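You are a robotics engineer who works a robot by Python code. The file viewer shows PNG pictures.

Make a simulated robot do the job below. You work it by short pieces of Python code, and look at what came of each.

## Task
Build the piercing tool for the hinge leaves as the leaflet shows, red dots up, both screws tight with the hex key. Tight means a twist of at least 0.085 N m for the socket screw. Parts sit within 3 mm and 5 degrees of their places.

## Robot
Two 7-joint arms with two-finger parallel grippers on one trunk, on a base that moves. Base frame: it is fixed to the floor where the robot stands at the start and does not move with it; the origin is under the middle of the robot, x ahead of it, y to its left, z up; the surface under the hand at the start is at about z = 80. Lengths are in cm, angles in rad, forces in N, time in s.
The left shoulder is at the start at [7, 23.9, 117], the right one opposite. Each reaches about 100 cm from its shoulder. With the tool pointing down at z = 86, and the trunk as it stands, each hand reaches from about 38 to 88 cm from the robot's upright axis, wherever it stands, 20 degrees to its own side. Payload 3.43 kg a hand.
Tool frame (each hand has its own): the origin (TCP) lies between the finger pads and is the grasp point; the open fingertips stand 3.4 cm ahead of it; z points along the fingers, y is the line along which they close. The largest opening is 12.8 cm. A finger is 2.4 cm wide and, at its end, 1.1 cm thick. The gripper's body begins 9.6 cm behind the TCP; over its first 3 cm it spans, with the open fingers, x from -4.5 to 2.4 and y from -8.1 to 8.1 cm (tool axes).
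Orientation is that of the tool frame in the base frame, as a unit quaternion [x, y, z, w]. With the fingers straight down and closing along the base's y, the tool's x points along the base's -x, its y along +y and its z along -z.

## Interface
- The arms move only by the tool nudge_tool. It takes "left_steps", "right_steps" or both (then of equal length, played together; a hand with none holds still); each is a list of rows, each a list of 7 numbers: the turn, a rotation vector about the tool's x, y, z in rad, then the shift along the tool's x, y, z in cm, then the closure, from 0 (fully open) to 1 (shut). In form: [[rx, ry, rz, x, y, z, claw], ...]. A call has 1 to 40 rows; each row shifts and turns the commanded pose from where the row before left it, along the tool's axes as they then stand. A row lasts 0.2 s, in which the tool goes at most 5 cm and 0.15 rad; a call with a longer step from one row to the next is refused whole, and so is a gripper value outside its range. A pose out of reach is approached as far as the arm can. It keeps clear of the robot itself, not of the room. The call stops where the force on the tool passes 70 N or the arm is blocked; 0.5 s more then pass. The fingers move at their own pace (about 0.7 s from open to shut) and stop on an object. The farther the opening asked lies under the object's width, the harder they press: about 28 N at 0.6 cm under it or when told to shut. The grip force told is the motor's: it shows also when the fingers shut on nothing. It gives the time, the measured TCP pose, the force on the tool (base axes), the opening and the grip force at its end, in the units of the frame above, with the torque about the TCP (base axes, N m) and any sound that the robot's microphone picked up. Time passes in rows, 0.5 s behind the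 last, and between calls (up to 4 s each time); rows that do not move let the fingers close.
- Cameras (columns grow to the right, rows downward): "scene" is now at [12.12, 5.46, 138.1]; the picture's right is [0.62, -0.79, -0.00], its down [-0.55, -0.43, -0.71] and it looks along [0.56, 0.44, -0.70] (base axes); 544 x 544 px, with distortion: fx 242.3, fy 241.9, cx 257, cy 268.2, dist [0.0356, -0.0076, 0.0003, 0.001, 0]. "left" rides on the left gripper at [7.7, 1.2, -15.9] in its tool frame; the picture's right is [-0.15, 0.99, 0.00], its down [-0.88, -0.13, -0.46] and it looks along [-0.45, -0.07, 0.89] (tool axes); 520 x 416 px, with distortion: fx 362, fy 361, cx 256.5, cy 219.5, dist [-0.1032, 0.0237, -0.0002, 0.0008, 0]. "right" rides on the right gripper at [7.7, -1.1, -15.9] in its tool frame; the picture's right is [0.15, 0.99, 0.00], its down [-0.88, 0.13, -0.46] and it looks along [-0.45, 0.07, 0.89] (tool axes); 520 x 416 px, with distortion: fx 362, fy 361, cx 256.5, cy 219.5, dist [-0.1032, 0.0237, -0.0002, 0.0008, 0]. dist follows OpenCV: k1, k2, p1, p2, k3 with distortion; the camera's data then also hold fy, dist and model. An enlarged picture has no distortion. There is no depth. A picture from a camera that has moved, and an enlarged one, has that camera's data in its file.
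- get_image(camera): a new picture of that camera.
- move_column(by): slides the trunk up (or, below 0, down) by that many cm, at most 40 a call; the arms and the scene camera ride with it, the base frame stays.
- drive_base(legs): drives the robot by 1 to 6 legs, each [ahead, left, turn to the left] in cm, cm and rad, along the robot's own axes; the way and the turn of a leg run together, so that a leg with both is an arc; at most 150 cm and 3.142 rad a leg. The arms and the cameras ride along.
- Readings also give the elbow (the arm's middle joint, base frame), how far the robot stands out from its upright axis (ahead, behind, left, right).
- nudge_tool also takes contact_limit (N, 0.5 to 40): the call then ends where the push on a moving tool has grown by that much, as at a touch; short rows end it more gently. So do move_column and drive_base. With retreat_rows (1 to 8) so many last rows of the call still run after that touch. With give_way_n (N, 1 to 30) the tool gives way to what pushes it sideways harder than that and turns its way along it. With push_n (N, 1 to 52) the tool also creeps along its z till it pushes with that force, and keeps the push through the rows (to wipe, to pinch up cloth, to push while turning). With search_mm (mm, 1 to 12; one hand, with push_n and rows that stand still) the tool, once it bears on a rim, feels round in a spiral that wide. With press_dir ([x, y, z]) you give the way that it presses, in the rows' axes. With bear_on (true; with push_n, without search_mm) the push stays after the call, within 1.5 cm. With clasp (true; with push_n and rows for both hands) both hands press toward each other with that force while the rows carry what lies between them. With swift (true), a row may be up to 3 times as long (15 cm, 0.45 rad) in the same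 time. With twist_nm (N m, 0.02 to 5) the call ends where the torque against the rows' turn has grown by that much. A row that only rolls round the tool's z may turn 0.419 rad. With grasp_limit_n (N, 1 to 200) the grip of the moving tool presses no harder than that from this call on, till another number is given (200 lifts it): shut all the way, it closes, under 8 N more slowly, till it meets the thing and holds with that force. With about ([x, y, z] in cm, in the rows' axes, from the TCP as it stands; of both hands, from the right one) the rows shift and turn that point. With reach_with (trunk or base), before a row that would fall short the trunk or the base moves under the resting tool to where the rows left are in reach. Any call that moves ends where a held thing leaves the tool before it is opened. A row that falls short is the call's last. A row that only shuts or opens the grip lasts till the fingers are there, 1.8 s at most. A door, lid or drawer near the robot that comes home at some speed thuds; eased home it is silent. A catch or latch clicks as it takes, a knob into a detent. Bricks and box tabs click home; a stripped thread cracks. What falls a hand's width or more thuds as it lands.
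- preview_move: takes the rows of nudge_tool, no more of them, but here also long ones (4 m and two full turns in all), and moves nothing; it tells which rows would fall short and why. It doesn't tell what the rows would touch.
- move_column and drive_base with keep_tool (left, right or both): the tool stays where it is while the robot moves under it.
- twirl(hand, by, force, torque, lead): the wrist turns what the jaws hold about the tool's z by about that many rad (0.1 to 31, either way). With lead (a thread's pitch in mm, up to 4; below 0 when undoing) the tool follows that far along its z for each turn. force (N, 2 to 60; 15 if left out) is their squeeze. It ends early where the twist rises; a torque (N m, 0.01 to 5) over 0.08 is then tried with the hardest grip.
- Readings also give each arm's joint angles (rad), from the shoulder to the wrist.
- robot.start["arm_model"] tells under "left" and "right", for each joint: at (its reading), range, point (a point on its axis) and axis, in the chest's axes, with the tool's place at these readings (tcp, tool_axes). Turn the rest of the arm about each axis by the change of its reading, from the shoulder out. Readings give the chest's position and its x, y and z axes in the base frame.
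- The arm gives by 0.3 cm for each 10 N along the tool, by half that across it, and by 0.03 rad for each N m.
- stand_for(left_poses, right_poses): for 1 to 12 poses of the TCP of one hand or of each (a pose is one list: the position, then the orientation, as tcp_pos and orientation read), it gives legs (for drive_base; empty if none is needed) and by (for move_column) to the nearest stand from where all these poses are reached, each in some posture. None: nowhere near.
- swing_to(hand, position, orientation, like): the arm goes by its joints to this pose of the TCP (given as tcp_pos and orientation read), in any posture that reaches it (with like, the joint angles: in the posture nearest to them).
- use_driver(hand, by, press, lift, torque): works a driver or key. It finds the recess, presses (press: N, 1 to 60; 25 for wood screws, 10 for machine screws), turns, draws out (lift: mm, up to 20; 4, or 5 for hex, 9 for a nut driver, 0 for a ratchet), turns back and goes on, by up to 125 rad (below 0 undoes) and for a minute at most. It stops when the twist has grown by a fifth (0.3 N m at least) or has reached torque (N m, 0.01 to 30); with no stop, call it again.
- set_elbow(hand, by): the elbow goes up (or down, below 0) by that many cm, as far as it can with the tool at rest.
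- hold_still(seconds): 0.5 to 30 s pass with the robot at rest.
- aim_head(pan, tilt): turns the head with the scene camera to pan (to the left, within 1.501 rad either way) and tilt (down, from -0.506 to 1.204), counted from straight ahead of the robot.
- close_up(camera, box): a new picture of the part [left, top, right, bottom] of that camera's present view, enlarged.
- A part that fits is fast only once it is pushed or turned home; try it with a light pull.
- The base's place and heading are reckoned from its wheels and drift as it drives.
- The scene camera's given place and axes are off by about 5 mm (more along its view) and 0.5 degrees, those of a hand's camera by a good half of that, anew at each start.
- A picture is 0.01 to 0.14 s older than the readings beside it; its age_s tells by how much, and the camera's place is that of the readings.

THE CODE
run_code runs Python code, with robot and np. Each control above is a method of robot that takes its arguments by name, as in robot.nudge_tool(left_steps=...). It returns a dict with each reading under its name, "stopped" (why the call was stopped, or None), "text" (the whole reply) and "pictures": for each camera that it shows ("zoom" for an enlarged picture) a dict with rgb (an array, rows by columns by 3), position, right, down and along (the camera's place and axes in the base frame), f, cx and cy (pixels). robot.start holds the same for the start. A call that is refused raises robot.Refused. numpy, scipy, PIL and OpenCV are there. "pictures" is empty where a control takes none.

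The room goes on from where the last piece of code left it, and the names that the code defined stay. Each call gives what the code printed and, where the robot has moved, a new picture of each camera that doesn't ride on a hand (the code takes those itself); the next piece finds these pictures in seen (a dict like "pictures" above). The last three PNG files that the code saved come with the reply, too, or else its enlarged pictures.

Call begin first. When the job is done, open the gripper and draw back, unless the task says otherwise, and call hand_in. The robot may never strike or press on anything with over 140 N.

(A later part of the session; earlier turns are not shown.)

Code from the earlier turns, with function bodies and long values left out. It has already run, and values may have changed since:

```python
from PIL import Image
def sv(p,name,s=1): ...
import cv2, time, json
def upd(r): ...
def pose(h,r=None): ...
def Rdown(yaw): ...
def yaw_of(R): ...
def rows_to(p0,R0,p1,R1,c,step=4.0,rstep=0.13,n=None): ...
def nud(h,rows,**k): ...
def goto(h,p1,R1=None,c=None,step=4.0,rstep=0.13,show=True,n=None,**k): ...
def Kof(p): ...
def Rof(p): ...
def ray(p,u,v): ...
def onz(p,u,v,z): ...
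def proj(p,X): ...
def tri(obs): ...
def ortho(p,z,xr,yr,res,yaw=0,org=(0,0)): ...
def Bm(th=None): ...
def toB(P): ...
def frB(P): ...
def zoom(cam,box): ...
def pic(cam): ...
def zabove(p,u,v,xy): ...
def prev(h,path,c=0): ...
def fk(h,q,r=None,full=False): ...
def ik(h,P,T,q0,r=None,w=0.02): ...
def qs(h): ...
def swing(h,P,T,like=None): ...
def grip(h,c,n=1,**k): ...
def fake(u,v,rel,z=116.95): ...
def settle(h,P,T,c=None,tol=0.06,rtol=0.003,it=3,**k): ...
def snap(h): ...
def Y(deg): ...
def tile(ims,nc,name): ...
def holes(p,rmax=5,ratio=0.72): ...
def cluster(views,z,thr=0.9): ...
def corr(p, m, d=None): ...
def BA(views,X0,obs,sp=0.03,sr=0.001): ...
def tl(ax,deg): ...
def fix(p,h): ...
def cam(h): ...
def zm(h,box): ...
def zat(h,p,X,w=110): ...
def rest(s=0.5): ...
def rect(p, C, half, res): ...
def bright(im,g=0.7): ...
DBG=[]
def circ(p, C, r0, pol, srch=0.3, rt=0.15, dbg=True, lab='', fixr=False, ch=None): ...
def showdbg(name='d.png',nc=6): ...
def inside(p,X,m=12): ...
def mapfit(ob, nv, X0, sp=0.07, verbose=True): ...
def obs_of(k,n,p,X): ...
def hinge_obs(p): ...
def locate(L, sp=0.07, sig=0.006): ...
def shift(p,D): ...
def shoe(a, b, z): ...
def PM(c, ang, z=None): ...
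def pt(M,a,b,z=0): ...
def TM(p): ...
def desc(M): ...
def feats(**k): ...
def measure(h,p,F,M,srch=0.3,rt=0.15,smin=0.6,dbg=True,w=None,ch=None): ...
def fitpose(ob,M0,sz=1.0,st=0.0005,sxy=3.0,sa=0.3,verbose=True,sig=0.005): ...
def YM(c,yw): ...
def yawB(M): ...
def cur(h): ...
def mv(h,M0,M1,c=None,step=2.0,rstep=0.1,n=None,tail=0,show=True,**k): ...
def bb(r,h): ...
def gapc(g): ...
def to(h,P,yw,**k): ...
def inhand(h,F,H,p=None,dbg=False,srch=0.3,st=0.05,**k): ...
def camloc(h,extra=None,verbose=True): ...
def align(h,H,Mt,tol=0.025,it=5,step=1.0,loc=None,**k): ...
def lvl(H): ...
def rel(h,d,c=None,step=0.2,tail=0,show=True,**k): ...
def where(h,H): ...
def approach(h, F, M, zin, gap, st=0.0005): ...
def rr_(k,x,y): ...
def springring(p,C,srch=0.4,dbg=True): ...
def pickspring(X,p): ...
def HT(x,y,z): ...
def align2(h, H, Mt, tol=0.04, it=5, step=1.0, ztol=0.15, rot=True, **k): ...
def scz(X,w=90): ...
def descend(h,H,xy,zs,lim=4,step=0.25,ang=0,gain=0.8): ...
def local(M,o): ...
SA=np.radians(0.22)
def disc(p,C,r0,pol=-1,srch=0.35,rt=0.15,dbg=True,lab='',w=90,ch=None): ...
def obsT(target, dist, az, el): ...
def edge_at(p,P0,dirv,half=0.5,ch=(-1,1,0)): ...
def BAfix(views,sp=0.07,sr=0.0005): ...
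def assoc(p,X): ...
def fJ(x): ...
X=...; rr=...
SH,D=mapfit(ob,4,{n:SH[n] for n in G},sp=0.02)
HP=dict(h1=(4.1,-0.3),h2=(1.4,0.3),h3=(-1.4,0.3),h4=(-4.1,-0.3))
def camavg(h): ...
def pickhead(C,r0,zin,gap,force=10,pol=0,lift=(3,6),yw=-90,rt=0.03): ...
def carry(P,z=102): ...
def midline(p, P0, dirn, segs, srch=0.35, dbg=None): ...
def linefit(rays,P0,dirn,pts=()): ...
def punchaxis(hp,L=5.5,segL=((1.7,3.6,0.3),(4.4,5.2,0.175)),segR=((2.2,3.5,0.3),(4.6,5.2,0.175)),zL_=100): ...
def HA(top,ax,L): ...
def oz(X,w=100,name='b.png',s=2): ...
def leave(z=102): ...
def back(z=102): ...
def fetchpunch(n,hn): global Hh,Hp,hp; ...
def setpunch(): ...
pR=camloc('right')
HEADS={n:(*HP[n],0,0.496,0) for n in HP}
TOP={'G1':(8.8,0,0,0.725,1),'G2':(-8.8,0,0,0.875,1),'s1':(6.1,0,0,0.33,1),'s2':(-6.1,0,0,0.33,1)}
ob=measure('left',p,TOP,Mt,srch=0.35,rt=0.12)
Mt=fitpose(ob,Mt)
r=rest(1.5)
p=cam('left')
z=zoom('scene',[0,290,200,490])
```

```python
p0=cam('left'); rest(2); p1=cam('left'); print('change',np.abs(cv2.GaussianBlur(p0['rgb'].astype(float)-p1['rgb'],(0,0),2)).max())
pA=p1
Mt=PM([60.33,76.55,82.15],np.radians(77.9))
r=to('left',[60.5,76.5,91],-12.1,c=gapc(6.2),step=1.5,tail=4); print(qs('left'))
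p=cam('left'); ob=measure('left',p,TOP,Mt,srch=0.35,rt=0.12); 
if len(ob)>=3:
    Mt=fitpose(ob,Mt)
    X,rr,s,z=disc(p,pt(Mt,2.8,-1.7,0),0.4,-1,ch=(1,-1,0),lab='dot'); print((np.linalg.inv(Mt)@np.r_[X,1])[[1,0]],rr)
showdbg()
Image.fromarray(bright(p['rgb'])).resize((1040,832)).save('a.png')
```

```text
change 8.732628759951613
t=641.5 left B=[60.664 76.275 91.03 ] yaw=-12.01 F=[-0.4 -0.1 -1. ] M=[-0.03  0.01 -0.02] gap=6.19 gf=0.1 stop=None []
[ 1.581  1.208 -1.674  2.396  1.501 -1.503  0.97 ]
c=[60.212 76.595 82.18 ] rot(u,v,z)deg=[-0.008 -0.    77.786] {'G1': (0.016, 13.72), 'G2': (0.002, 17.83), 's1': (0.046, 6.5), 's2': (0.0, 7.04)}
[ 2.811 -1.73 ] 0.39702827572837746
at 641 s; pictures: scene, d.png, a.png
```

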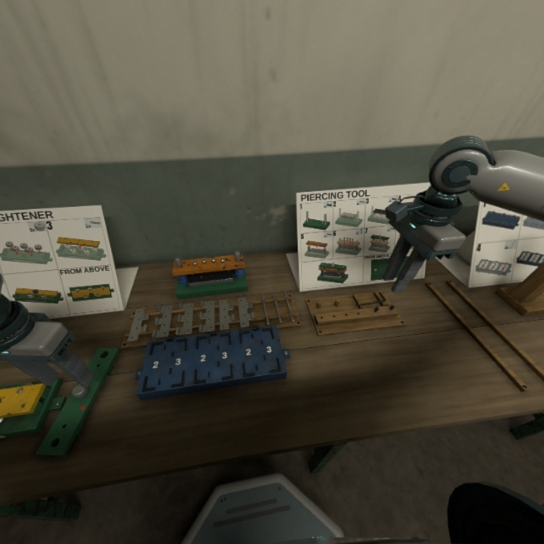

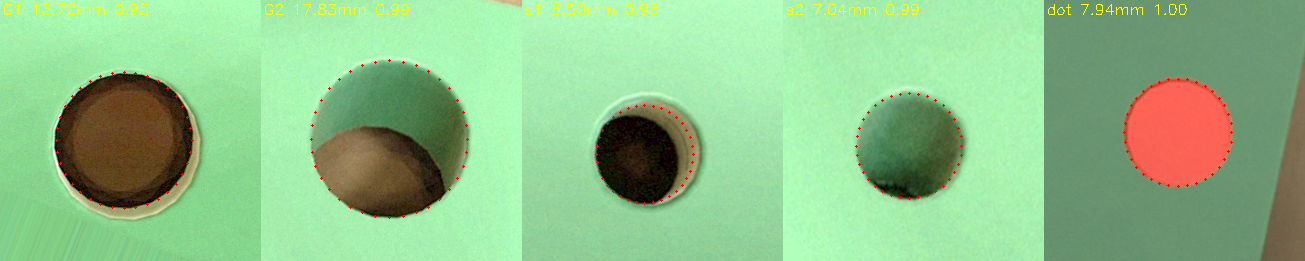

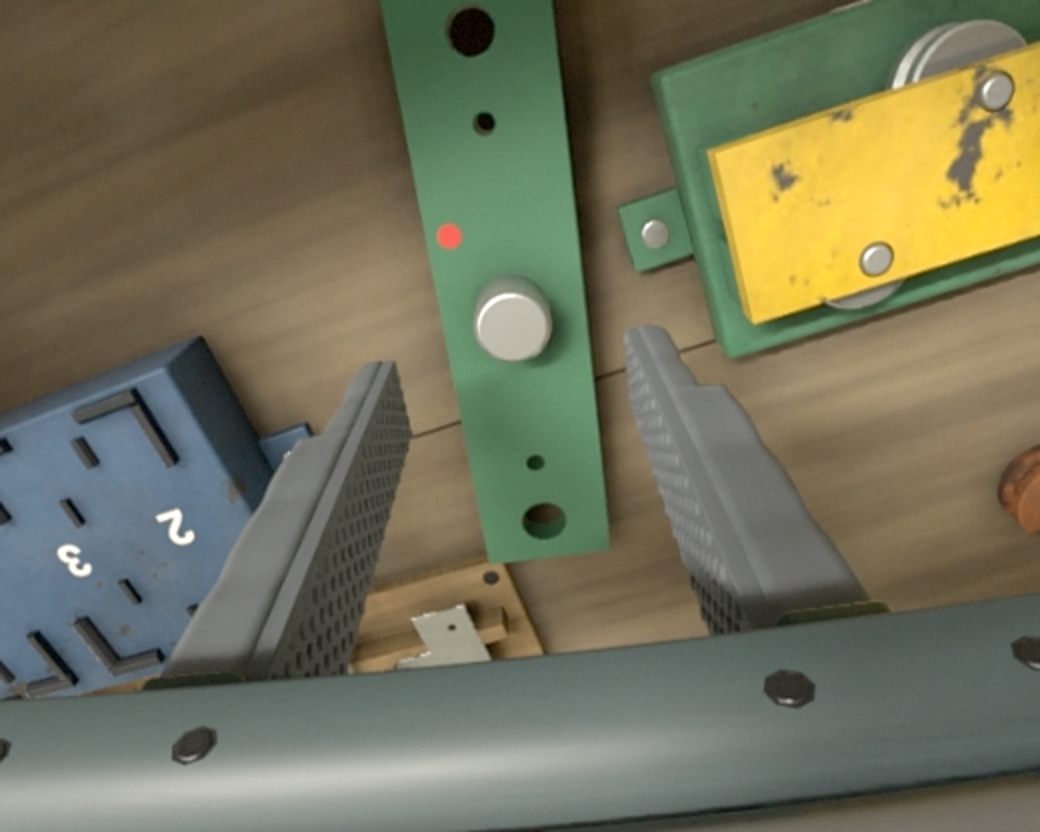

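```python
for a,b in [((800,318),(618,208)),((828,353),(655,233)),((797,378),(637,273))]:
    X,e=tri([(pA,a[0]/2,a[1]/2),(p,b[0]/2,b[1]/2)]); print(toB(X),e,(np.linalg.inv(Mt)@np.r_[toB(X),1])[[1,0,2]])
TOPa={'G1':(8.8,0,0,0.745,1),'s1':(6.1,0,0,0.355,1)}; TOPb={'G2':(-8.8,0,0,0.893,1),'s2':(-6.1,0,0,0.355,1)}; TOPc={'dot':(2.8,-1.7,0.02,0.397,-1)}
def meastop(h,p,M,srch=0.3,dbg=True,skip=()):
    f=lambda F:{n:v for n,v in F.items() if n not in skip}
    return measure(h,p,f(TOPa),M,srch=srch,rt=0.02,ch=(-1,1,0),dbg=dbg)+measure(h,p,f(TOPb),M,srch=srch,rt=0.02,dbg=dbg)+measure(h,p,f(TOPc),M,srch=srch,rt=0.02,ch=(1,-1,0),dbg=dbg)
ob=meastop('left',p,Mt); Mt=fitpose([o for o in ob if o['n']!='dot'],Mt); print([(o['n'],local(Mt,o)) for o in ob]); showdbg()
```

```text
[58.682 81.158 79.932] [0.09, 0.09] [ 2.461  4.136 -2.248]
[59.71  82.043 81.027] [0.08, 0.08] [ 1.643  5.219 -1.153]
[60.861 81.076 80.872] [0.037, 0.037] [ 0.314  4.517 -1.309]
c=[60.175 76.589 82.24 ] rot(u,v,z)deg=[-0.007 -0.    77.916] {'G1': (0.0, 14.8), 's1': (0.001, 7.05), 'G2': (0.002, 17.78), 's2': (0.003, 7.1)}
[('G1', array([ 8.8, -0. ,  0. ])), ('s1', array([6.101, 0.   , 0.   ])), ('G2', array([-8.797, -0.   ,  0.   ])), ('s2', array([-6.103,  0.   ,  0.   ])), ('dot', array([ 2.795, -1.701,  0.02 ]))]
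at 641 s; pictures: d.png
```

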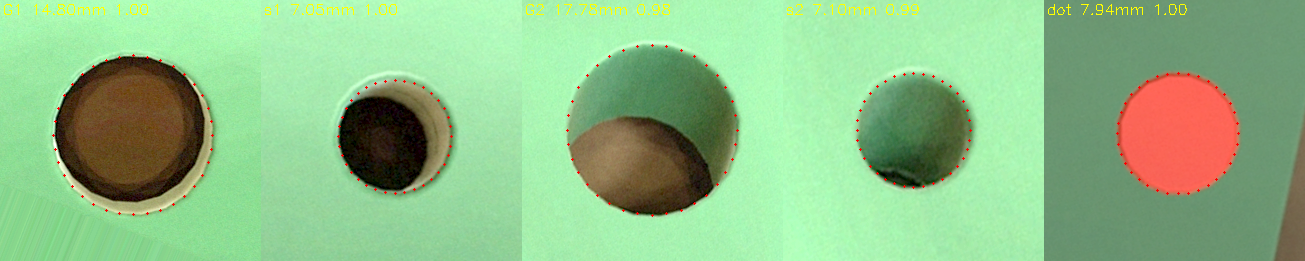

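```python
h='left'; Hd=HT(0,0.0,2.3)
T=Mt@np.linalg.inv(Hd); T1=T.copy(); T1[2,3]+=2.4
r=mv(h,cur(h),T1,c=gapc(5.9),step=1.0,tail=3,contact_limit=5)
p=cam(h); ob=meastop(h,p,Mt,dbg=False,skip=('G2',)); Mt2=fitpose(ob,Mt)
if len(ob)>=3 and np.linalg.norm(Mt2[:2,3]-Mt[:2,3])<0.35:
    Mt=Mt2
    r=mv(h,TM(p),Mt@np.linalg.inv(Hd),step=0.3,tail=2,contact_limit=4)
    p=cam(h); ob=meastop(h,p,Mt,dbg=False,skip=('G2',)); Mt=fitpose(ob,Mt); H0=np.linalg.inv(TM(p))@Mt; print(desc(H0))
    if not r['stopped'] and np.abs(H0[:3,3]-Hd[:3,3]).max()<0.25:
        r=grip(h,1.0,3,grasp_limit_n=200)
        r=nud(h,[[0,0,0,0,0,-0.2,1]]*8); r=rest(1); bb(r,h)
        p=cam(h); M=TM(p)@H0; ob=meastop(h,p,M,skip=('G2',)); M=fitpose(ob,M,st=0.02); Ht=np.linalg.inv(TM(p))@M; print('in hand',desc(Ht))
showdbg(); Image.fromarray(bright(p['rgb'])).save('a.png')
```

```text
t=643.9 left B=[59.945 76.437 86.92 ] yaw=-12.01 F=[-0.2  0.7 -0.9] M=[ 0.02 -0.01 -0.02] gap=5.9 gf=0.0 stop=None []
c=[60.351 76.37  82.308] rot(u,v,z)deg=[-0.011 -0.    77.841] {'G1': (0.003, 14.8), 's1': (0.003, 7.08), 's2': (0.001, 7.0), 'dot': (0.001, 7.94)}
t=646.1 left B=[60.307 76.548 84.52 ] yaw=-12.12 F=[ 0.7 -0.4  0.2] M=[-0.02  0.04 -0.01] gap=5.9 gf=0.1 stop=None []
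c=[60.291 76.494 82.364] rot(u,v,z)deg=[-0.013 -0.    77.854] {'G1': (0.003, 14.78), 's1': (0.003, 7.07), 's2': (0.001, 6.96), 'dot': (0.001, 7.93)}
c=[ 0.006 -0.116  2.314] rot(u,v,z)deg=[179.953  -0.455  90.052]
t=647.4 left B=[60.268 76.53  84.51 ] yaw=-12.12 F=[-0.3  3.   0.4] M=[-0.23 -0.3   0.01] gap=4.99 gf=27.5 stop=None []
t=650.3 left B=[60.362 76.324 86.28 ] yaw=-12.12 F=[ -0.3  -0.1 -11.2] M=[-0.01 -0.02 -0.03] gap=4.99 gf=28.0 stop=None []
c=[60.313 76.41  83.998] rot(u,v,z)deg=[-0.032  0.692 77.778] {'G1': (0.002, 14.78), 's1': (0.003, 7.08), 's2': (0.0, 6.97), 'dot': (0.001, 7.92)}
in hand c=[-0.015  0.026  2.294] rot(u,v,z)deg=[179.924  -0.859  90.034]
at 650 s; pictures: scene, d.png, a.png
```

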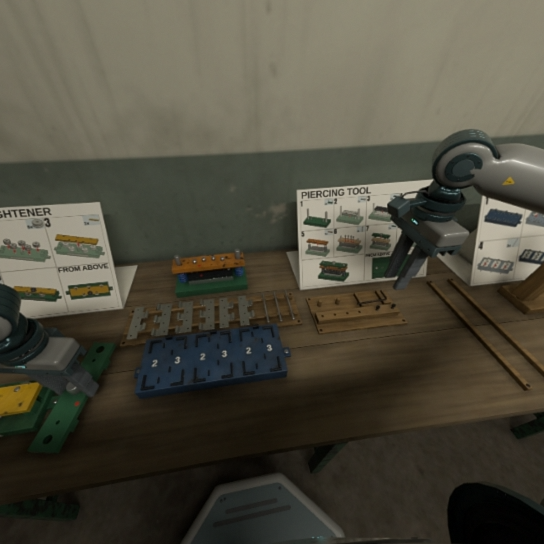

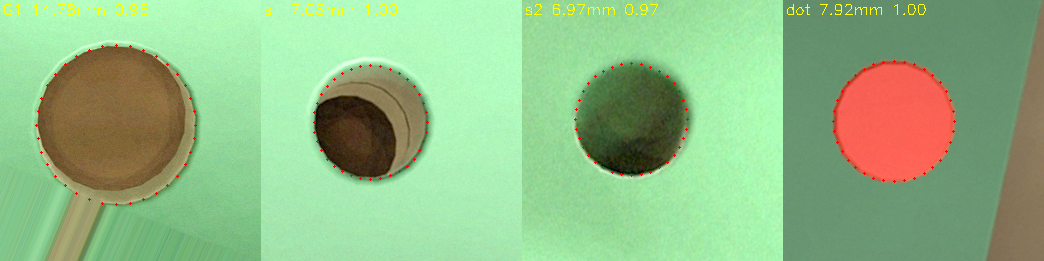

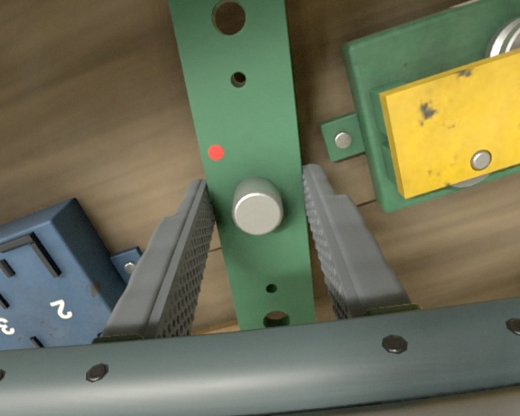

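```python
r=to('left',[60.5,76,98],-12,step=1.5)
r=to('left',[70,55,101],-90,step=2,rstep=0.07)
r=to('left',[90.6,48.15,100],-89.8,step=2); rest(); print(qs('left'))
p=camloc('left'); M=TM(p)@lvl(Ht); ob=meastop('left',p,M,skip=('G2',),srch=0.2); M=fitpose(ob,M,st=0.005); Ht=np.linalg.inv(TM(p))@M; print('in hand',desc(Ht))
p=align2('left',Ht,PM([90.645,48.16,94.15],SA),contact_limit=4,tol=0.05,it=5)
z=zat('left',p,frB(shoe(8.8,0,93.5)),w=100); z['position']=p['position']
X,rr,s=circ(z,SH['p1'],0.557,0,srch=0.15,rt=0.05); print(X,SH['p1'],s); showdbg()
Image.fromarray(bright(scz(shoe(0,0,90),90)['rgb'])).resize((900,900)).save('b.png')
```

```text
t=652.4 left B=[60.343 76.246 97.81 ] yaw=-12.12 F=[  0.6   0.7 -10.7] M=[-0.02  0.01  0.  ] gap=4.99 gf=28.4 stop=None []
t=657.8 left B=[ 70.141  54.764 101.15 ] yaw=-89.72 F=[  0.4  -0.  -11.8] M=[ 0.01 -0.01 -0.03] gap=4.99 gf=28.2 stop=None []
t=660.7 left B=[ 90.446  48.251 100.16 ] yaw=-89.88 F=[ -0.3  -0.7 -11.9] M=[-0.02 -0.02  0.01] gap=4.99 gf=27.8 stop=None []
[ 1.698  0.241 -1.581  1.229  1.682 -1.63  -0.585]
  landmarks 16 D [-0.037 -0.099 -0.109] max 0.014
c=[90.488 48.141 97.773] rot(u,v,z)deg=[0.142 0.487 0.182] {'G1': (0.002, 14.82), 's1': (0.006, 7.06), 's2': (0.001, 6.89), 'dot': (0.003, 7.91)}
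in hand c=[-0.023  0.028  2.29 ] rot(u,v,z)deg=[-179.913   -0.098   90.009]
  err [ 0.157  0.019 -3.623] deg [-0.141 -0.488  0.039]
  err [-0.018  0.024 -0.03 ] deg [-0.081  0.055  0.096]
[90.622 56.913 92.415] [90.627 56.96  92.415] 0.7847492034313306
at 663 s; pictures: scene, d.png, b.png
```

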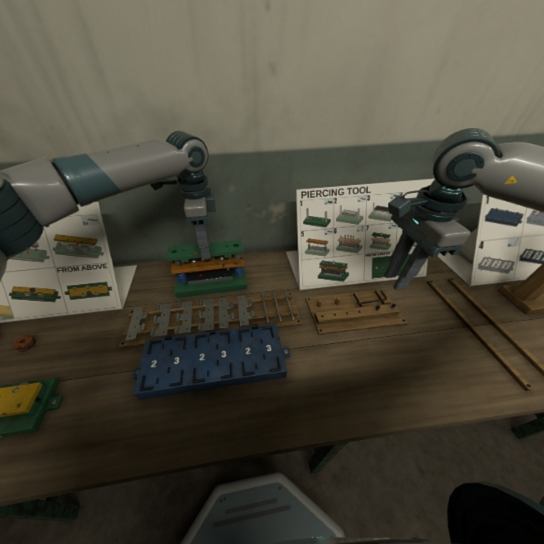

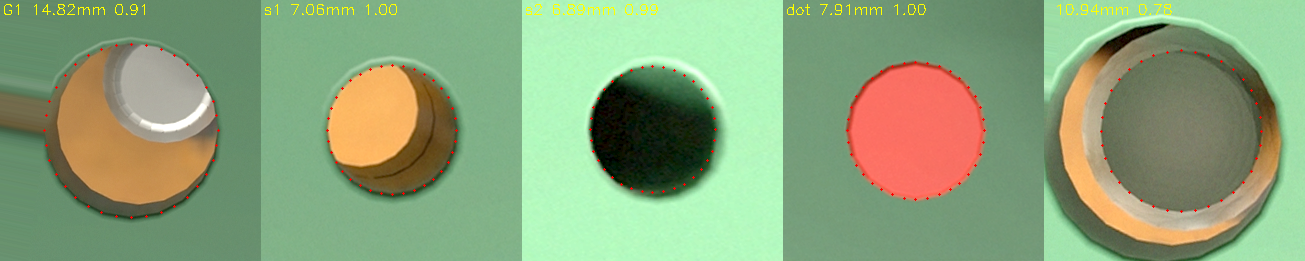

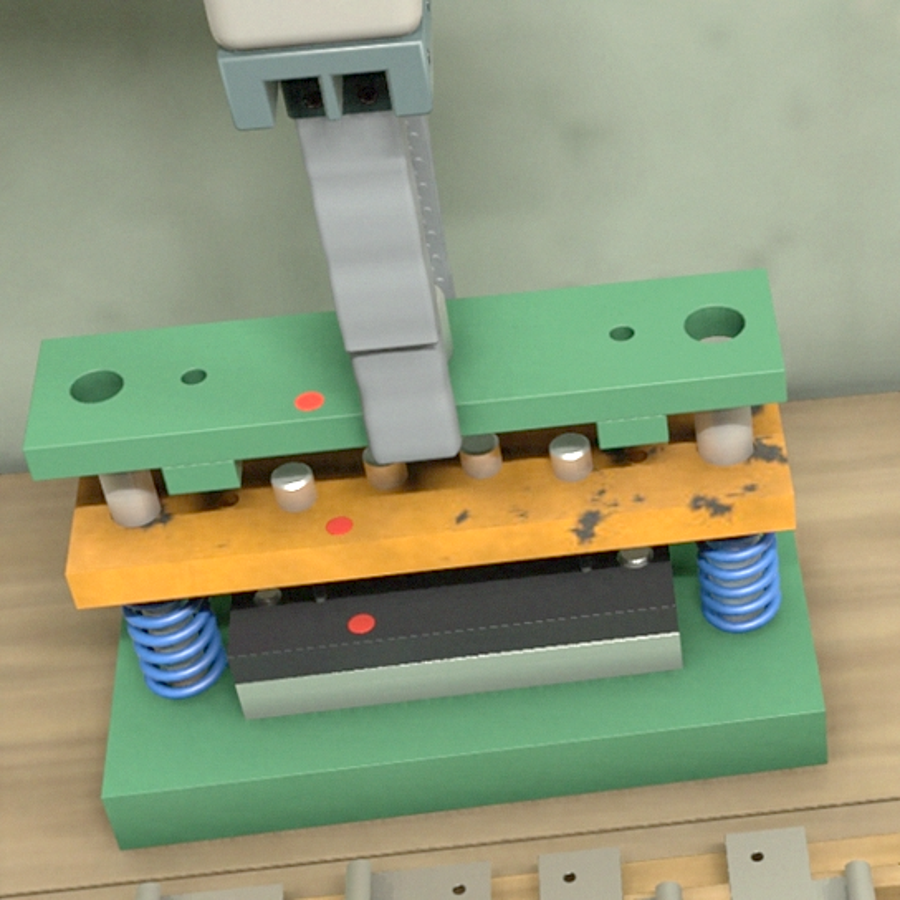

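```python
r,p,M=descend('left',Ht,[90.638,48.135],[93.75,93.2,92.5,91.9,91.3],lim=7,step=0.1,gain=0.6)
Image.fromarray(bright(scz(shoe(0,0,88),90)['rgb'])).resize((900,900)).save('b.png')
```

```text
at [90.663 48.136 94.179] err [-0.025 -0.001] tilt [ 0.081 -0.055  0.124]
t=665.3 left B=[90.714 48.311 95.86 ] yaw=-89.82 F=[ -0.1  -0.2 -12.4] M=[-0.02 -0.    0.01] gap=4.99 gf=27.9 stop=None []
  at [90.77  48.254 93.539] err [-0.132 -0.119] tilt [0.074 0.027 0.158]
t=666.5 left B=[90.593 48.132 95.7  ] yaw=-89.72 F=[  1.    0.4 -11.3] M=[-0.07 -0.06  0.14] gap=4.99 gf=28.5 stop=None []
  at [90.623 48.147 93.288] err [ 0.015 -0.012] tilt [-0.001 -0.017  0.283]
t=668.5 left B=[90.597 48.226 94.88 ] yaw=-89.72 F=[  0.9  -1.5 -10.9] M=[-0.02 -0.06  0.1 ] gap=4.99 gf=28.3 stop=None []
  at [90.62  48.181 92.559] err [ 0.018 -0.046] tilt [ 0.01  -0.009  0.329]
t=670.2 left B=[90.556 48.06  94.2  ] yaw=-89.82 F=[ -0.2  -0.9 -11.8] M=[ 0.01  0.01 -0.02] gap=4.99 gf=28.0 stop=None []
  at [90.626 48.157 91.909] err [ 0.012 -0.022] tilt [-0.02  -0.047  0.141]
t=672.1 left B=[90.645 48.155 94.02 ] yaw=-89.82 F=[  0.4   0.2 -10.4] M=[-0.11 -0.07  0.02] gap=4.99 gf=27.8 stop=stopped in row 7 (left hand): the force on the tool changed by as much as was asked; the commanded pose now lies on the row's line, as far along as the tool got []
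  end [90.695 48.069 91.654] err [-0.057  0.066]
at 672 s; pictures: scene, b.png
```

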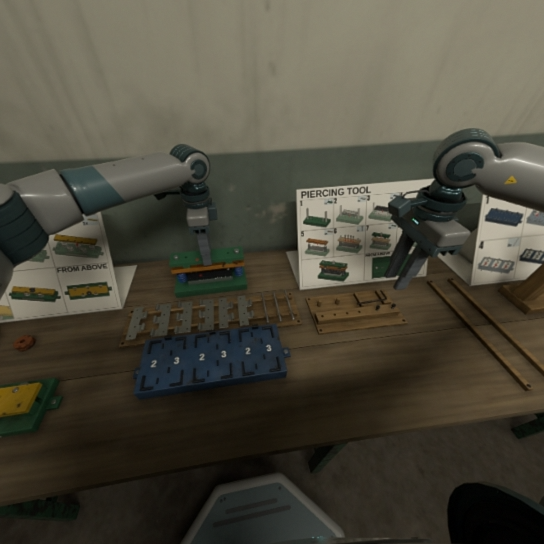

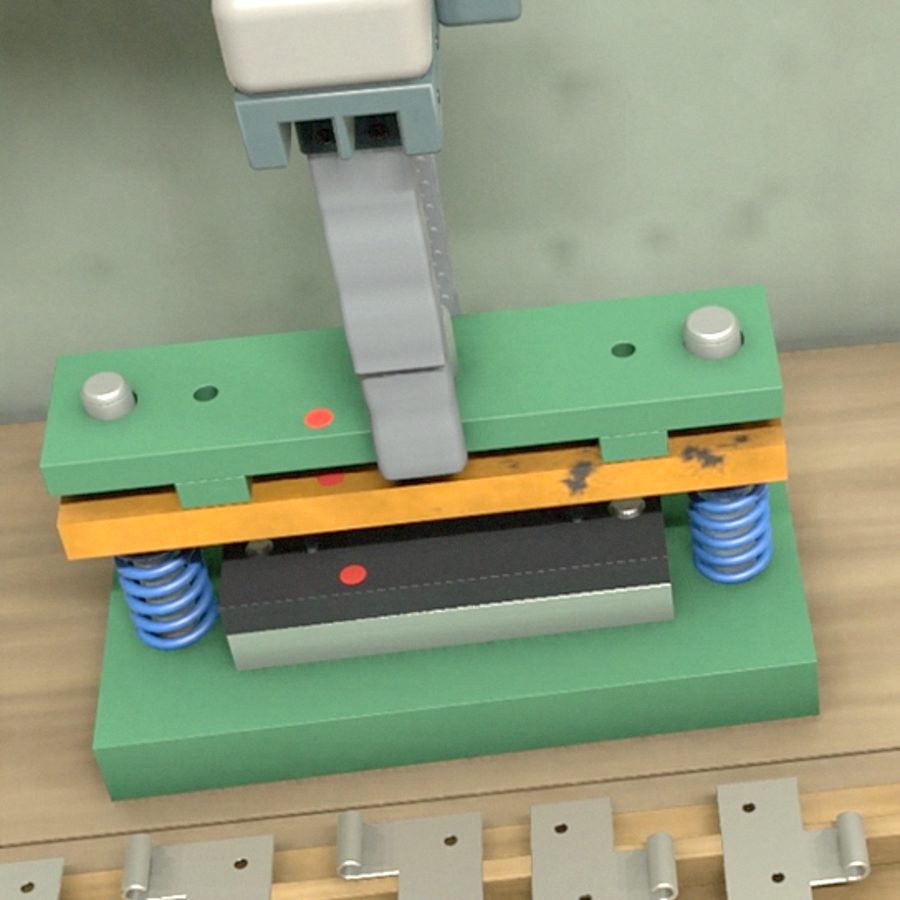

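```python
def s1view(h,H=None,name='a.png'):
    p=camloc(h,verbose=False); M=TM(p)@H if H is not None else PM([90.64,48.14,91.65],SA)
    ob=meastop(h,p,M,skip=('G2','G1'),srch=0.2,dbg=False); M=fitpose(ob,M,sz=0.1)
    C=pt(M,6.1,0,0); z=zat(h,p,frB(C-[0,0,1]),w=87); z['position']=p['position']
    X,rr,s=circ(z,C-[0,0,2.15],0.31,1,srch=0.15,rt=0.04,lab='thread'); print('top hole',C,'thread',X,'diff',(X-C)[:2],round(s,2))
    Image.fromarray(bright(z['rgb'])).resize((1040,834)).save(name); return M,X-C
M,d=s1view('left',Ht); showdbg()
```

```text
c=[90.691 48.072 91.675] rot(u,v,z)deg=[ 0.098 -0.042  0.132] {'s1': (0.003, 7.14), 's2': (0.001, 7.17), 'dot': (0.004, 7.9)}
top hole [90.677 54.172 91.685] thread [90.61  54.036 89.535] diff [-0.067 -0.136] 0.39
at 672 s; pictures: a.png, d.png
```

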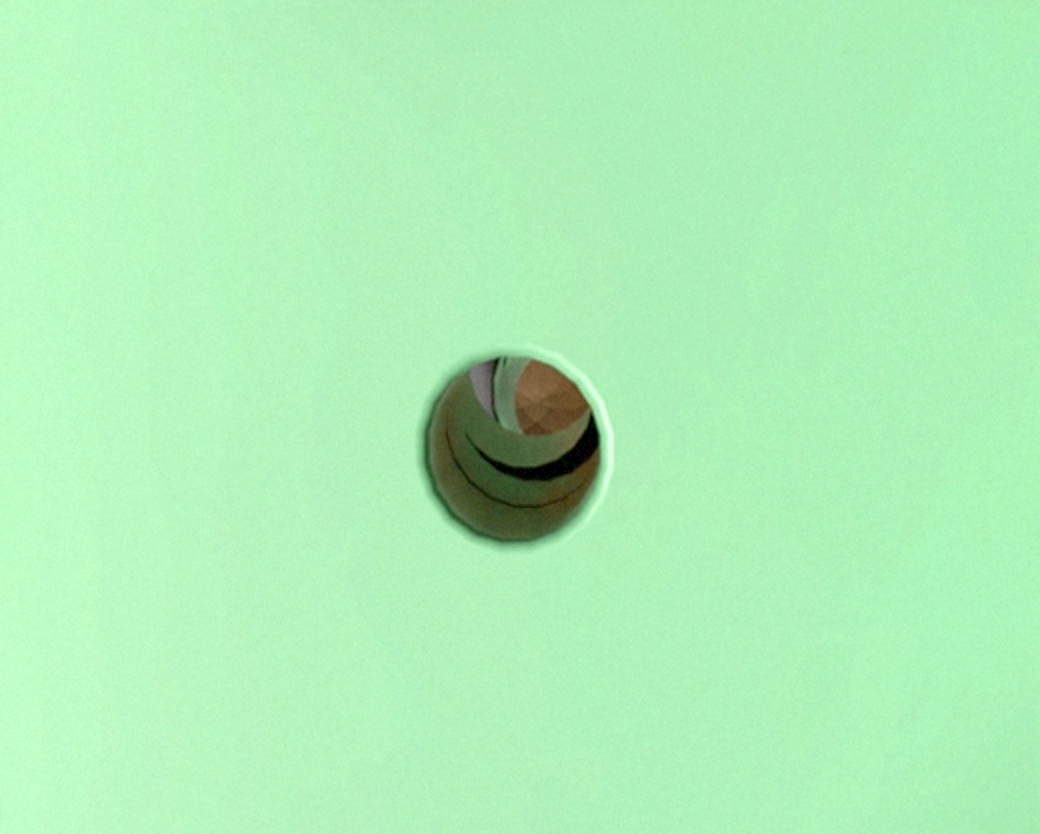

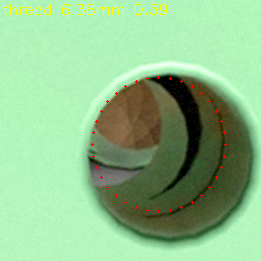

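```python
r=rel('left',[-0.05,0.05,-0.05],tail=3)
M,d=s1view('left',Ht); showdbg()
```

```text
t=672.9 left B=[90.617 48.166 94.02 ] yaw=-89.88 F=[ 0.4 -1.1 -8.5] M=[-0.02 -0.09 -0.01] gap=4.99 gf=27.7 stop=None []
c=[90.652 48.084 91.657] rot(u,v,z)deg=[ 0.102 -0.089  0.136] {'s1': (0.002, 7.13), 's2': (0.001, 6.88), 'dot': (0.002, 7.91)}
top hole [90.637 54.184 91.668] thread [90.646 54.192 89.518] diff [0.008 0.009] 0.39
at 673 s; pictures: scene, a.png, d.png
```

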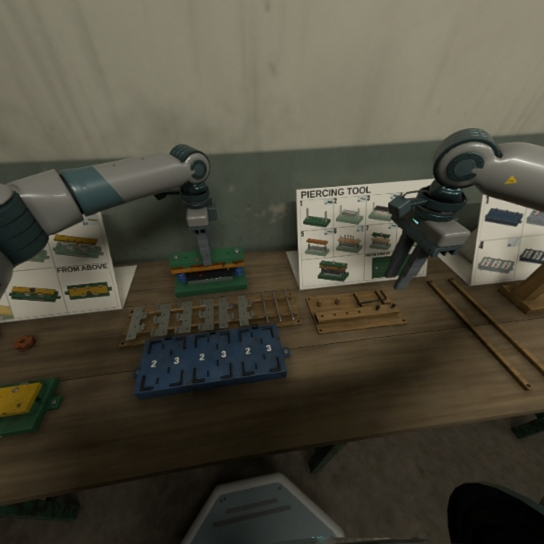

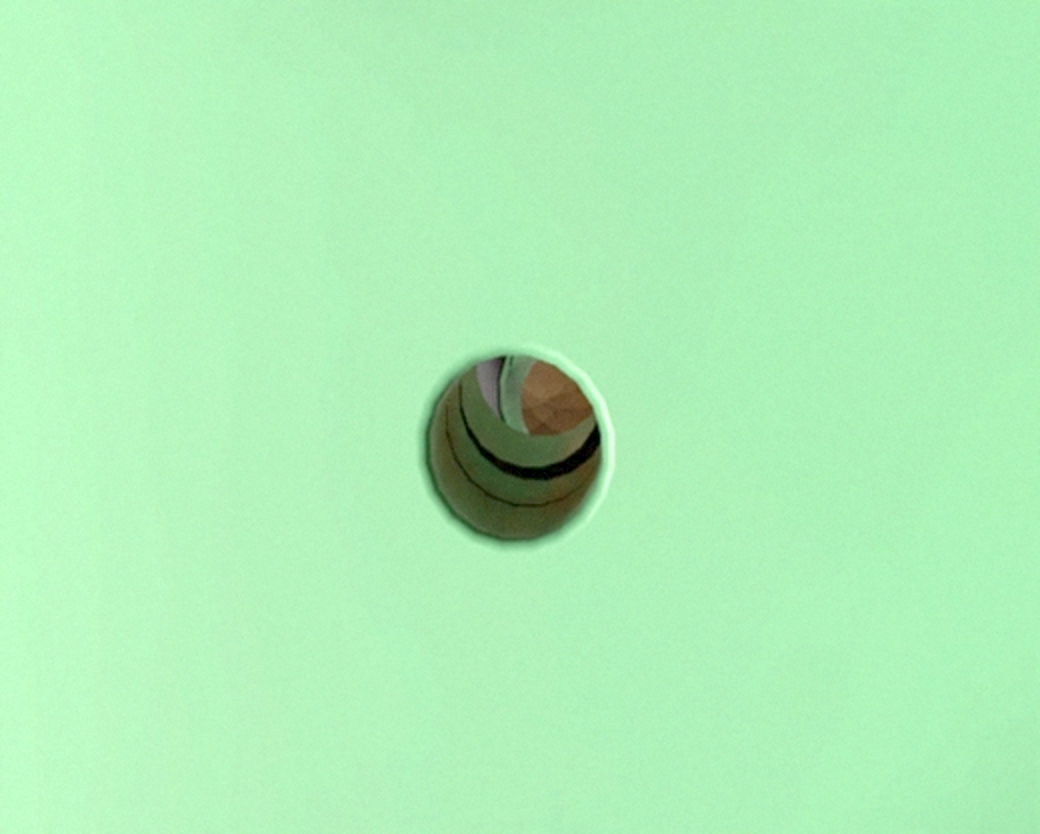

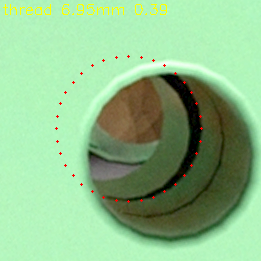

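```python
r=rel('left',[0,0,-0.22],step=0.06,tail=3)
r=grip('left',gapc(6.6),2)
r=rel('left',[0,0,3.5],step=0.7,tail=2)
def nadir(h,a,z=97.5,off=0.0):
    r=to(h,[90.64+(1.2 if h=='right' else -1.2)*-1*0,48.13+a-7.7,z],-90,step=2,tail=3,show=False)
    p=camloc(h,verbose=False); C=np.array([90.64,48.11+a,91.6]); z_=zat(h,p,frB(C-[0,0,1]),w=87); z_['position']=p['position']
    print('cam',toB(p['position'])); return p,z_,C
ims=[]
for a in (6.1,-6.1):
    p,z,C=nadir('left',a); ims.append(bright(rect(z,C-[0,0,2.1],0.7,0.003)[0],0.5))
    X,rr,s=circ(z,C,0.355,1,srch=0.2,rt=0.02,ch=(-1,1,0),dbg=False); print(X,s)
tile(ims,2,'a.png')
```

```text
t=674.4 left B=[90.611 48.179 94.02 ] yaw=-89.88 F=[ 2.1 -1.4 -3.2] M=[ 0.05 -0.1  -0.02] gap=4.99 gf=28.0 stop=None []
t=676.4 left B=[90.522 48.169 93.98 ] yaw=-89.72 F=[ 0.1 -0.1  0. ] M=[ 0.01 -0.01  0.  ] gap=6.59 gf=0.0 stop=None []
t=678.1 left B=[90.487 48.246 97.2  ] yaw=-89.56 F=[ 0.4 -0.8 -0.2] M=[ 0.01 -0.01 -0.01] gap=6.59 gf=0.0 stop=None []
cam [ 91.782  54.174 113.019]
[90.587 54.256 91.6  ] 0.9965990160504189
cam [ 91.71   41.745 112.822]
[90.629 42.071 91.6  ] 0.996922316611766
at 681 s; pictures: scene, a.png
```

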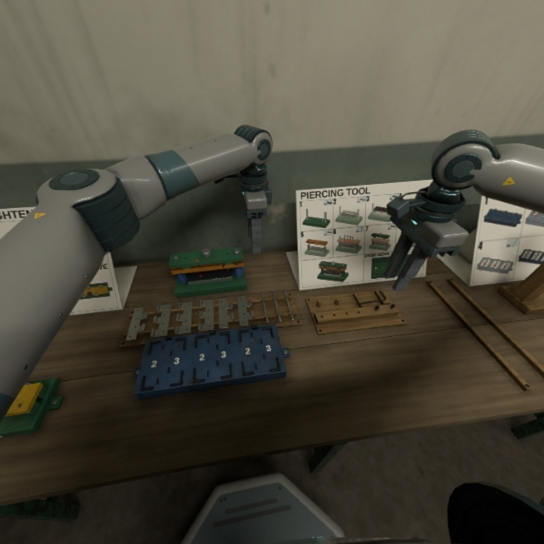

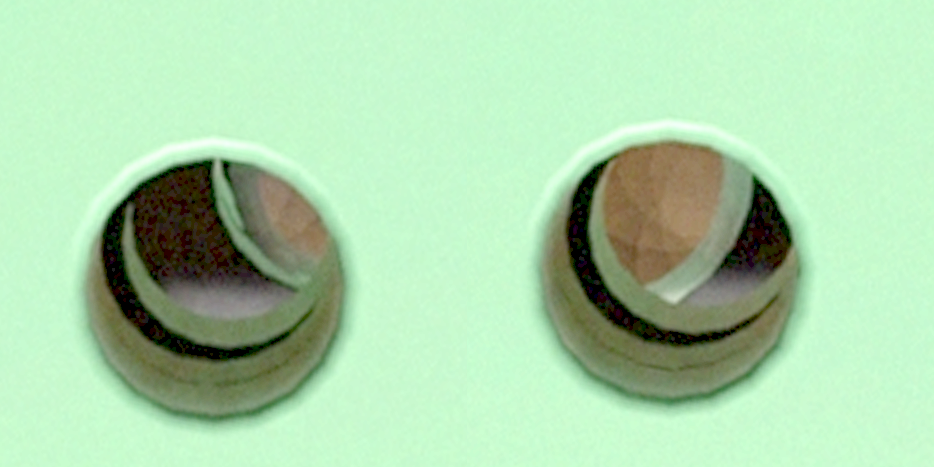

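```python
r=to('left',[80,48,103],-90,step=3)
r=to('left',[68,56,102],-24,step=3)
TO=obsT([90.6,48,91],40,-24,24); r=mv('left',cur('left'),TO); rest(); print(qs('left'))
oz(shoe(0,0,88),w=230,name='b.png')
r=to('right',[70.2,-1,93],-90,step=3,tail=3); p=camavg('right'); pS0=p
ims=[]
for C in ([70.2,3.1,84.2],[70.13,-1.4,84.2]):
    z=zat('right',p,frB(C),w=87); z['position']=p['position']; ims.append(bright(rect(z,C,1.3,0.005)[0],0.5))
tile(ims,2,'a.png')
```

```text
t=683.8 left B=[ 80.017  48.371 103.15 ] yaw=-89.82 F=[ 0.3  0.6 -0.6] M=[-0.03 -0.01  0.02] gap=6.59 gf=0.0 stop=None []
t=686.7 left B=[ 68.225  55.78  101.83 ] yaw=-24.17 F=[ 0.6 -0.2 -0.9] M=[ 0.03  0.02 -0.03] gap=6.59 gf=0.1 stop=None []
t=688.8 left B=[71.165 55.363 99.69 ] yaw=-24.09 F=[ 0.2 -0.4  0.1] M=[0.   0.01 0.03] gap=6.59 gf=0.0 stop=None []
[ 1.656  0.78  -1.611  2.508  0.956 -1.37   1.382]
t=690.8 right B=[70.092 -1.16  92.93 ] yaw=-89.98 F=[-0.2 -0.3 -0.7] M=[-0.01 -0.03  0.02] gap=2.6 gf=0.0 stop=None []
at 691 s; pictures: scene, b.png, a.png
```

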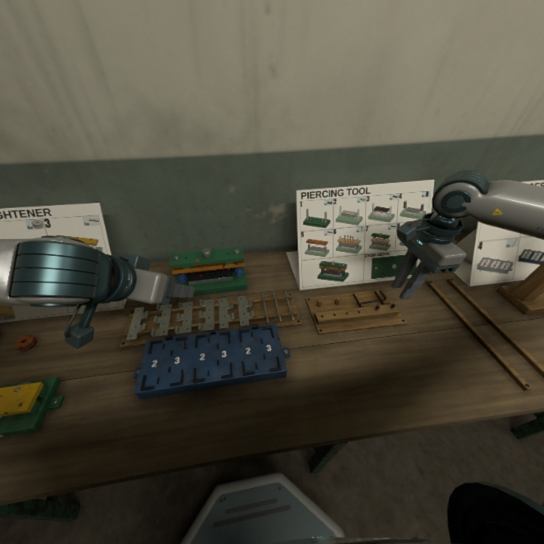

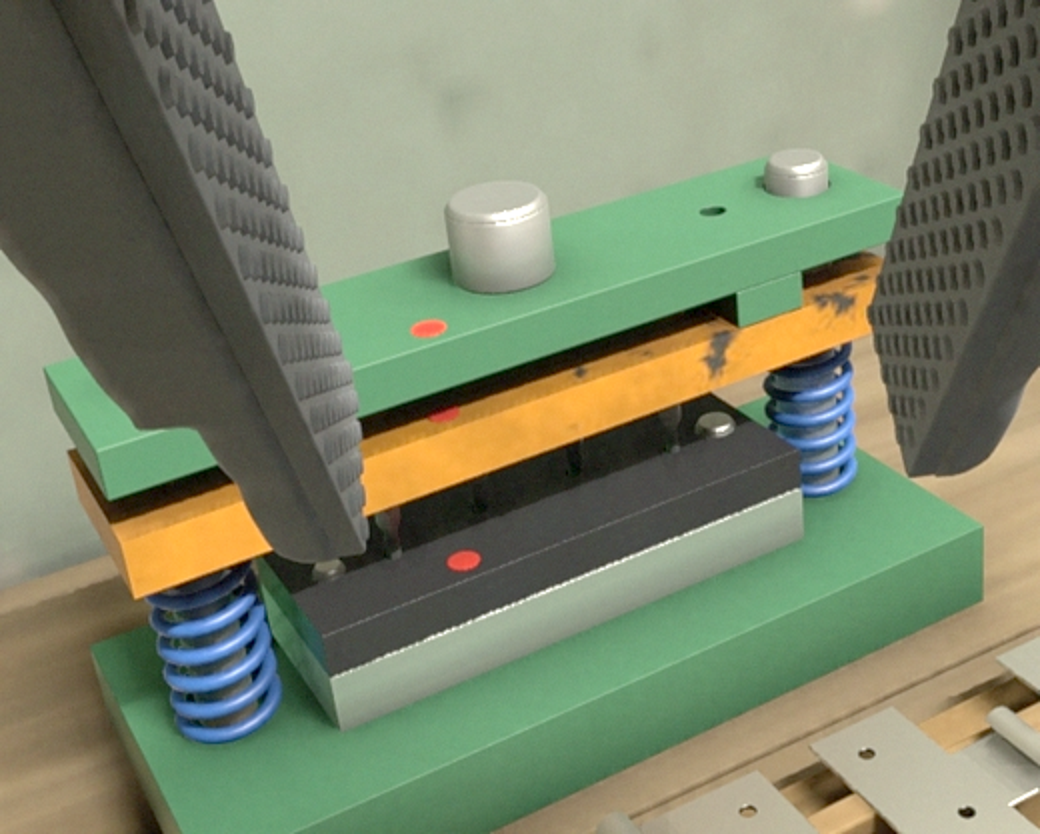

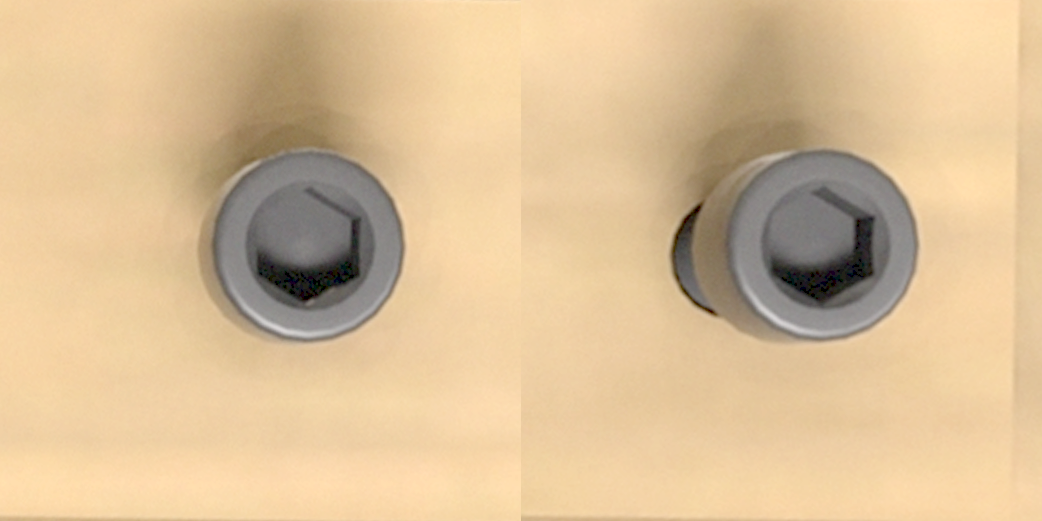

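```python
r=grip('left',0.0,1)
SCR={'S1':(2.25,0,0,0.475,1),'S2':(-2.25,0,0,0.475,1)}
obS=[]
for k,(P,yw) in enumerate([(None,None),([70.2,6,91],-90),([69,1,92],-10)]):
    if P is not None: r=to('right',P,yw,step=2,tail=3,show=False)
    p=camavg('right')
    for n,C in (('S1',[70.25,2.9,84.2]),('S2',[70.18,-1.6,84.2])):
        X,rr,s,z=disc(p,C,0.475,1,srch=0.4,rt=0.04,lab=n); print(k,n,X,round(rr,3),round(s,2))
        if s>0.5: obS.append(obs_of(k,n,p,X))
SS,D=mapfit(obS,3,{'S1':[70.25,2.9,84.2],'S2':[70.18,-1.6,84.2]},sp=0.05); print(np.linalg.norm(SS['S1']-SS['S2'])); showdbg()
```

```text
t=691.5 left B=[71.245 55.291 99.72 ] yaw=-24.09 F=[-0.4 -0.2  0.1] M=[-0.01  0.03  0.02] gap=12.78 gf=0.1 stop=None []
0 S1 [70.265  2.883 84.2  ] 0.48 0.96
0 S2 [70.193 -1.583 84.2  ] 0.482 0.91
1 S1 [70.332  3.052 84.2  ] 0.481 0.77
1 S2 [70.26  -1.406 84.2  ] 0.482 0.65
2 S1 [69.864  2.922 84.2  ] 0.477 0.3
2 S2 [70.4   -1.577 84.2  ] 0.469 0.09
S1 [70.318  2.806 83.676] [0. 0.]
S2 [70.244 -1.753 83.676] [0. 0.]
D [[ 0.03   0.001  0.001]
 [-0.03  -0.001 -0.   ]
 [-0.     0.     0.   ]]
4.558735817276007
at 697 s; pictures: scene, d.png
```

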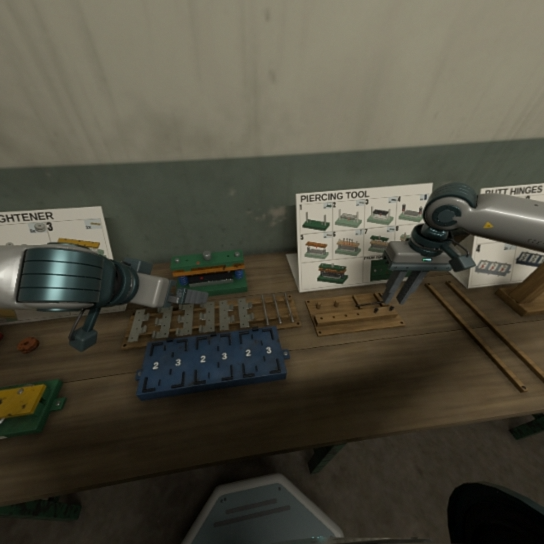

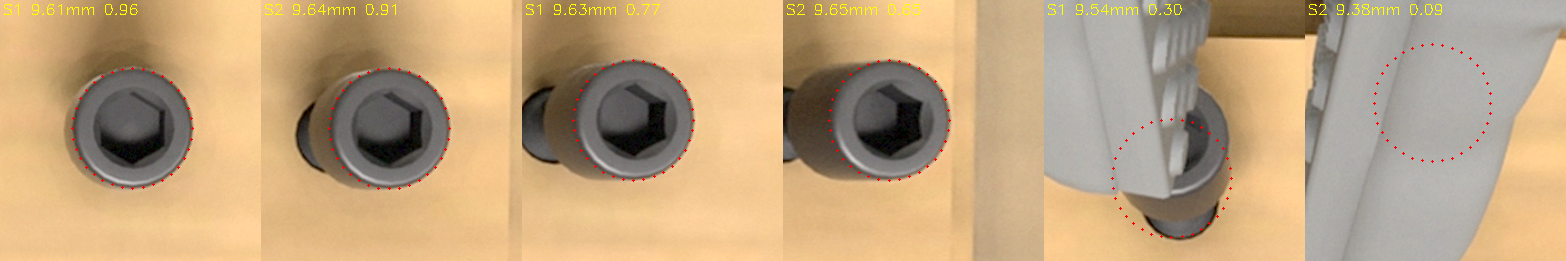

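```python
keyv=[]
obS=[o for o in obS]
for k,(P,yw) in enumerate([([72.5,1,92],-5),([67,1,92],-175),([70.2,-2,92],-265)],start=2):
    r=to('right',P,yw if yw>-200 else -220,step=2,tail=0,show=False,c=0.1) if yw<-200 else None
    if yw==-175: r=to('right',[69,1,93],-90,show=False,c=0.1)
    r=to('right',P,yw,step=2,tail=3,show=False,c=0.1); print(qs('right'))
    p=camavg('right'); keyv.append(p)
    for n,C in (('S1',[70.28,2.86,84.0]),('S2',[70.21,-1.64,84.0])):
        X,rr,s,z=disc(p,C,0.485,1,srch=0.4,rt=0.04,lab=n); print(k,n,X,round(rr,3),round(s,2))
        if s>0.5: obS.append(obs_of(k,n,p,X))
SS,D=mapfit(obS,5,{'S1':[70.25,2.9,84.0],'S2':[70.18,-1.6,84.0]},sp=0.05); print(np.linalg.norm(SS['S1']-SS['S2'])); showdbg()
```

```text
[ 1.506  1.213 -1.524  1.969 -1.609  1.569 -2.29 ]
2 S1 [70.324  3.021 84.   ] 0.486 0.91
2 S2 [70.251 -1.486 84.   ] 0.486 0.93
[ 1.475  1.314 -1.504  2.124 -1.607  1.562  0.73 ]
3 S1 [70.206  2.869 84.   ] 0.487 0.98
3 S2 [70.133 -1.652 84.   ] 0.489 0.93
[ 1.485  1.297 -1.497  1.979 -1.592  1.569  2.173]
4 S1 [70.176  3.036 84.   ] 0.488 0.74
4 S2 [70.097 -1.482 84.   ] 0.488 0.88
S1 [70.265  2.942 84.163] [0.002 0.001 0.001 0.002 0.002]
S2 [70.192 -1.539 84.153] [0.002 0.002 0.002 0.003 0.003]
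D [[-0.003  0.064  0.009]
 [-0.07  -0.074  0.04 ]
 [-0.023 -0.066  0.005]
 [ 0.02   0.077 -0.041]
 [ 0.079 -0.    -0.013]]
4.481502681592968
at 710 s; pictures: scene, d.png
```

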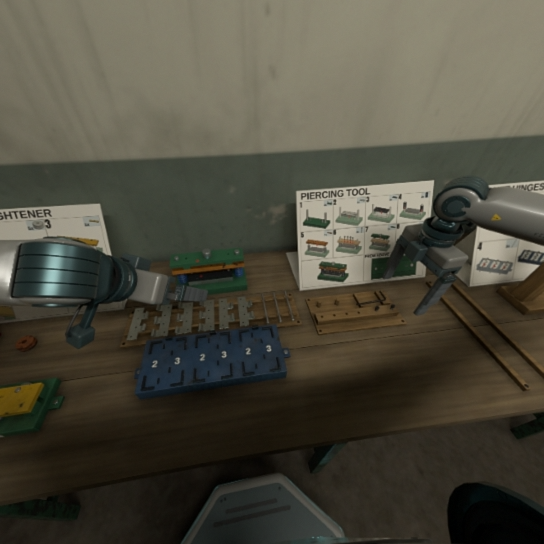

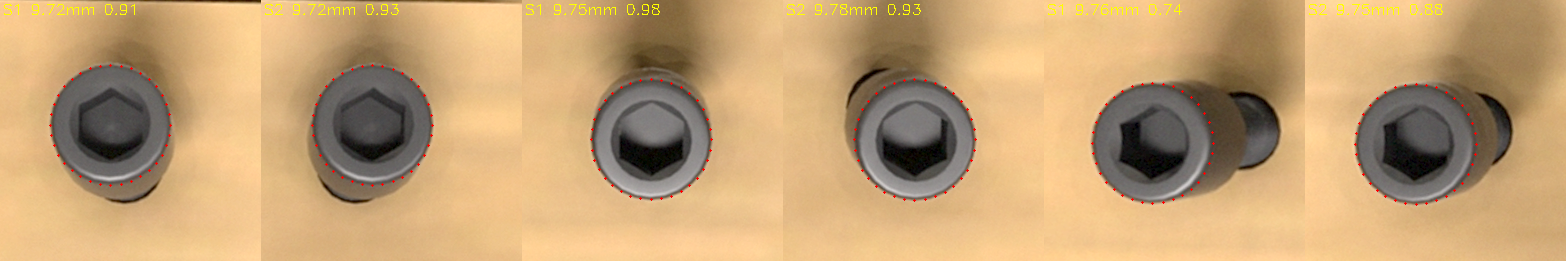

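```python
r=to('right',[70.2,1,93],-180,show=False); r=to('right',[70.2,2.9,93],-90,show=False,c=gapc(2.4))
hs_=pickhead([70.265,2.94,84.12],0.485,2.75,2.4,force=12,pol=1,lift=(2.5,8)); showdbg()
SHOLE={'s1':np.array([90.605,54.225]),'s2':np.array([90.65,42.035])}
if hs_ is not None:
    r=carry([SHOLE['s1'][0]-0.04,SHOLE['s1'][1]-hs_[0],99.0])
    oz([*SHOLE['s1'],94],name='b.png',w=90)
    p=cam('right'); Image.fromarray(bright(zat('right',p,frB([*SHOLE['s1'],94]),w=90)['rgb'])).resize((1040,834)).save('a.png')
```

```text
t=719.9 right B=[70.468  2.842 88.46 ] yaw=-89.82 F=[-0.2 -0.5 -0.2] M=[ 0.02 -0.01 -0.01] gap=2.38 gf=0.0 stop=None []
  top [70.305  2.919 84.12 ] 0.99
t=721.7 right B=[70.304  3.031 86.98 ] yaw=-89.82 F=[ 0.8 -0.9 -0.2] M=[-0.01  0.01 -0.05] gap=2.38 gf=0.0 stop=None []
  in hand before [-0.027  0.028  2.851] 0.96
t=723.4 right B=[70.177  2.865 87.07 ] yaw=-89.98 F=[ 0.5 -0.5  1.6] M=[0.02 0.   0.01] gap=0.9 gf=17.7 stop=None []
t=725.9 right B=[70.134  3.063 89.49 ] yaw=-89.98 F=[0.5 0.6 0. ] M=[-0.   -0.01  0.03] gap=0.9 gf=17.4 stop=None []
t=727.6 right B=[70.187  2.776 97.31 ] yaw=-89.98 F=[ 0.1 -0.8 -0.6] M=[-0.02  0.02 -0.04] gap=0.9 gf=17.4 stop=None []
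  in hand [-0.015  0.036  2.851] 0.75
t=736.5 right B=[90.686 54.204 99.05 ] yaw=-89.72 F=[-1.   0.7  0. ] M=[ 0.02 -0.01  0.02] gap=0.9 gf=17.4 stop=None []
at 737 s; pictures: scene, d.png, b.png, a.png
```

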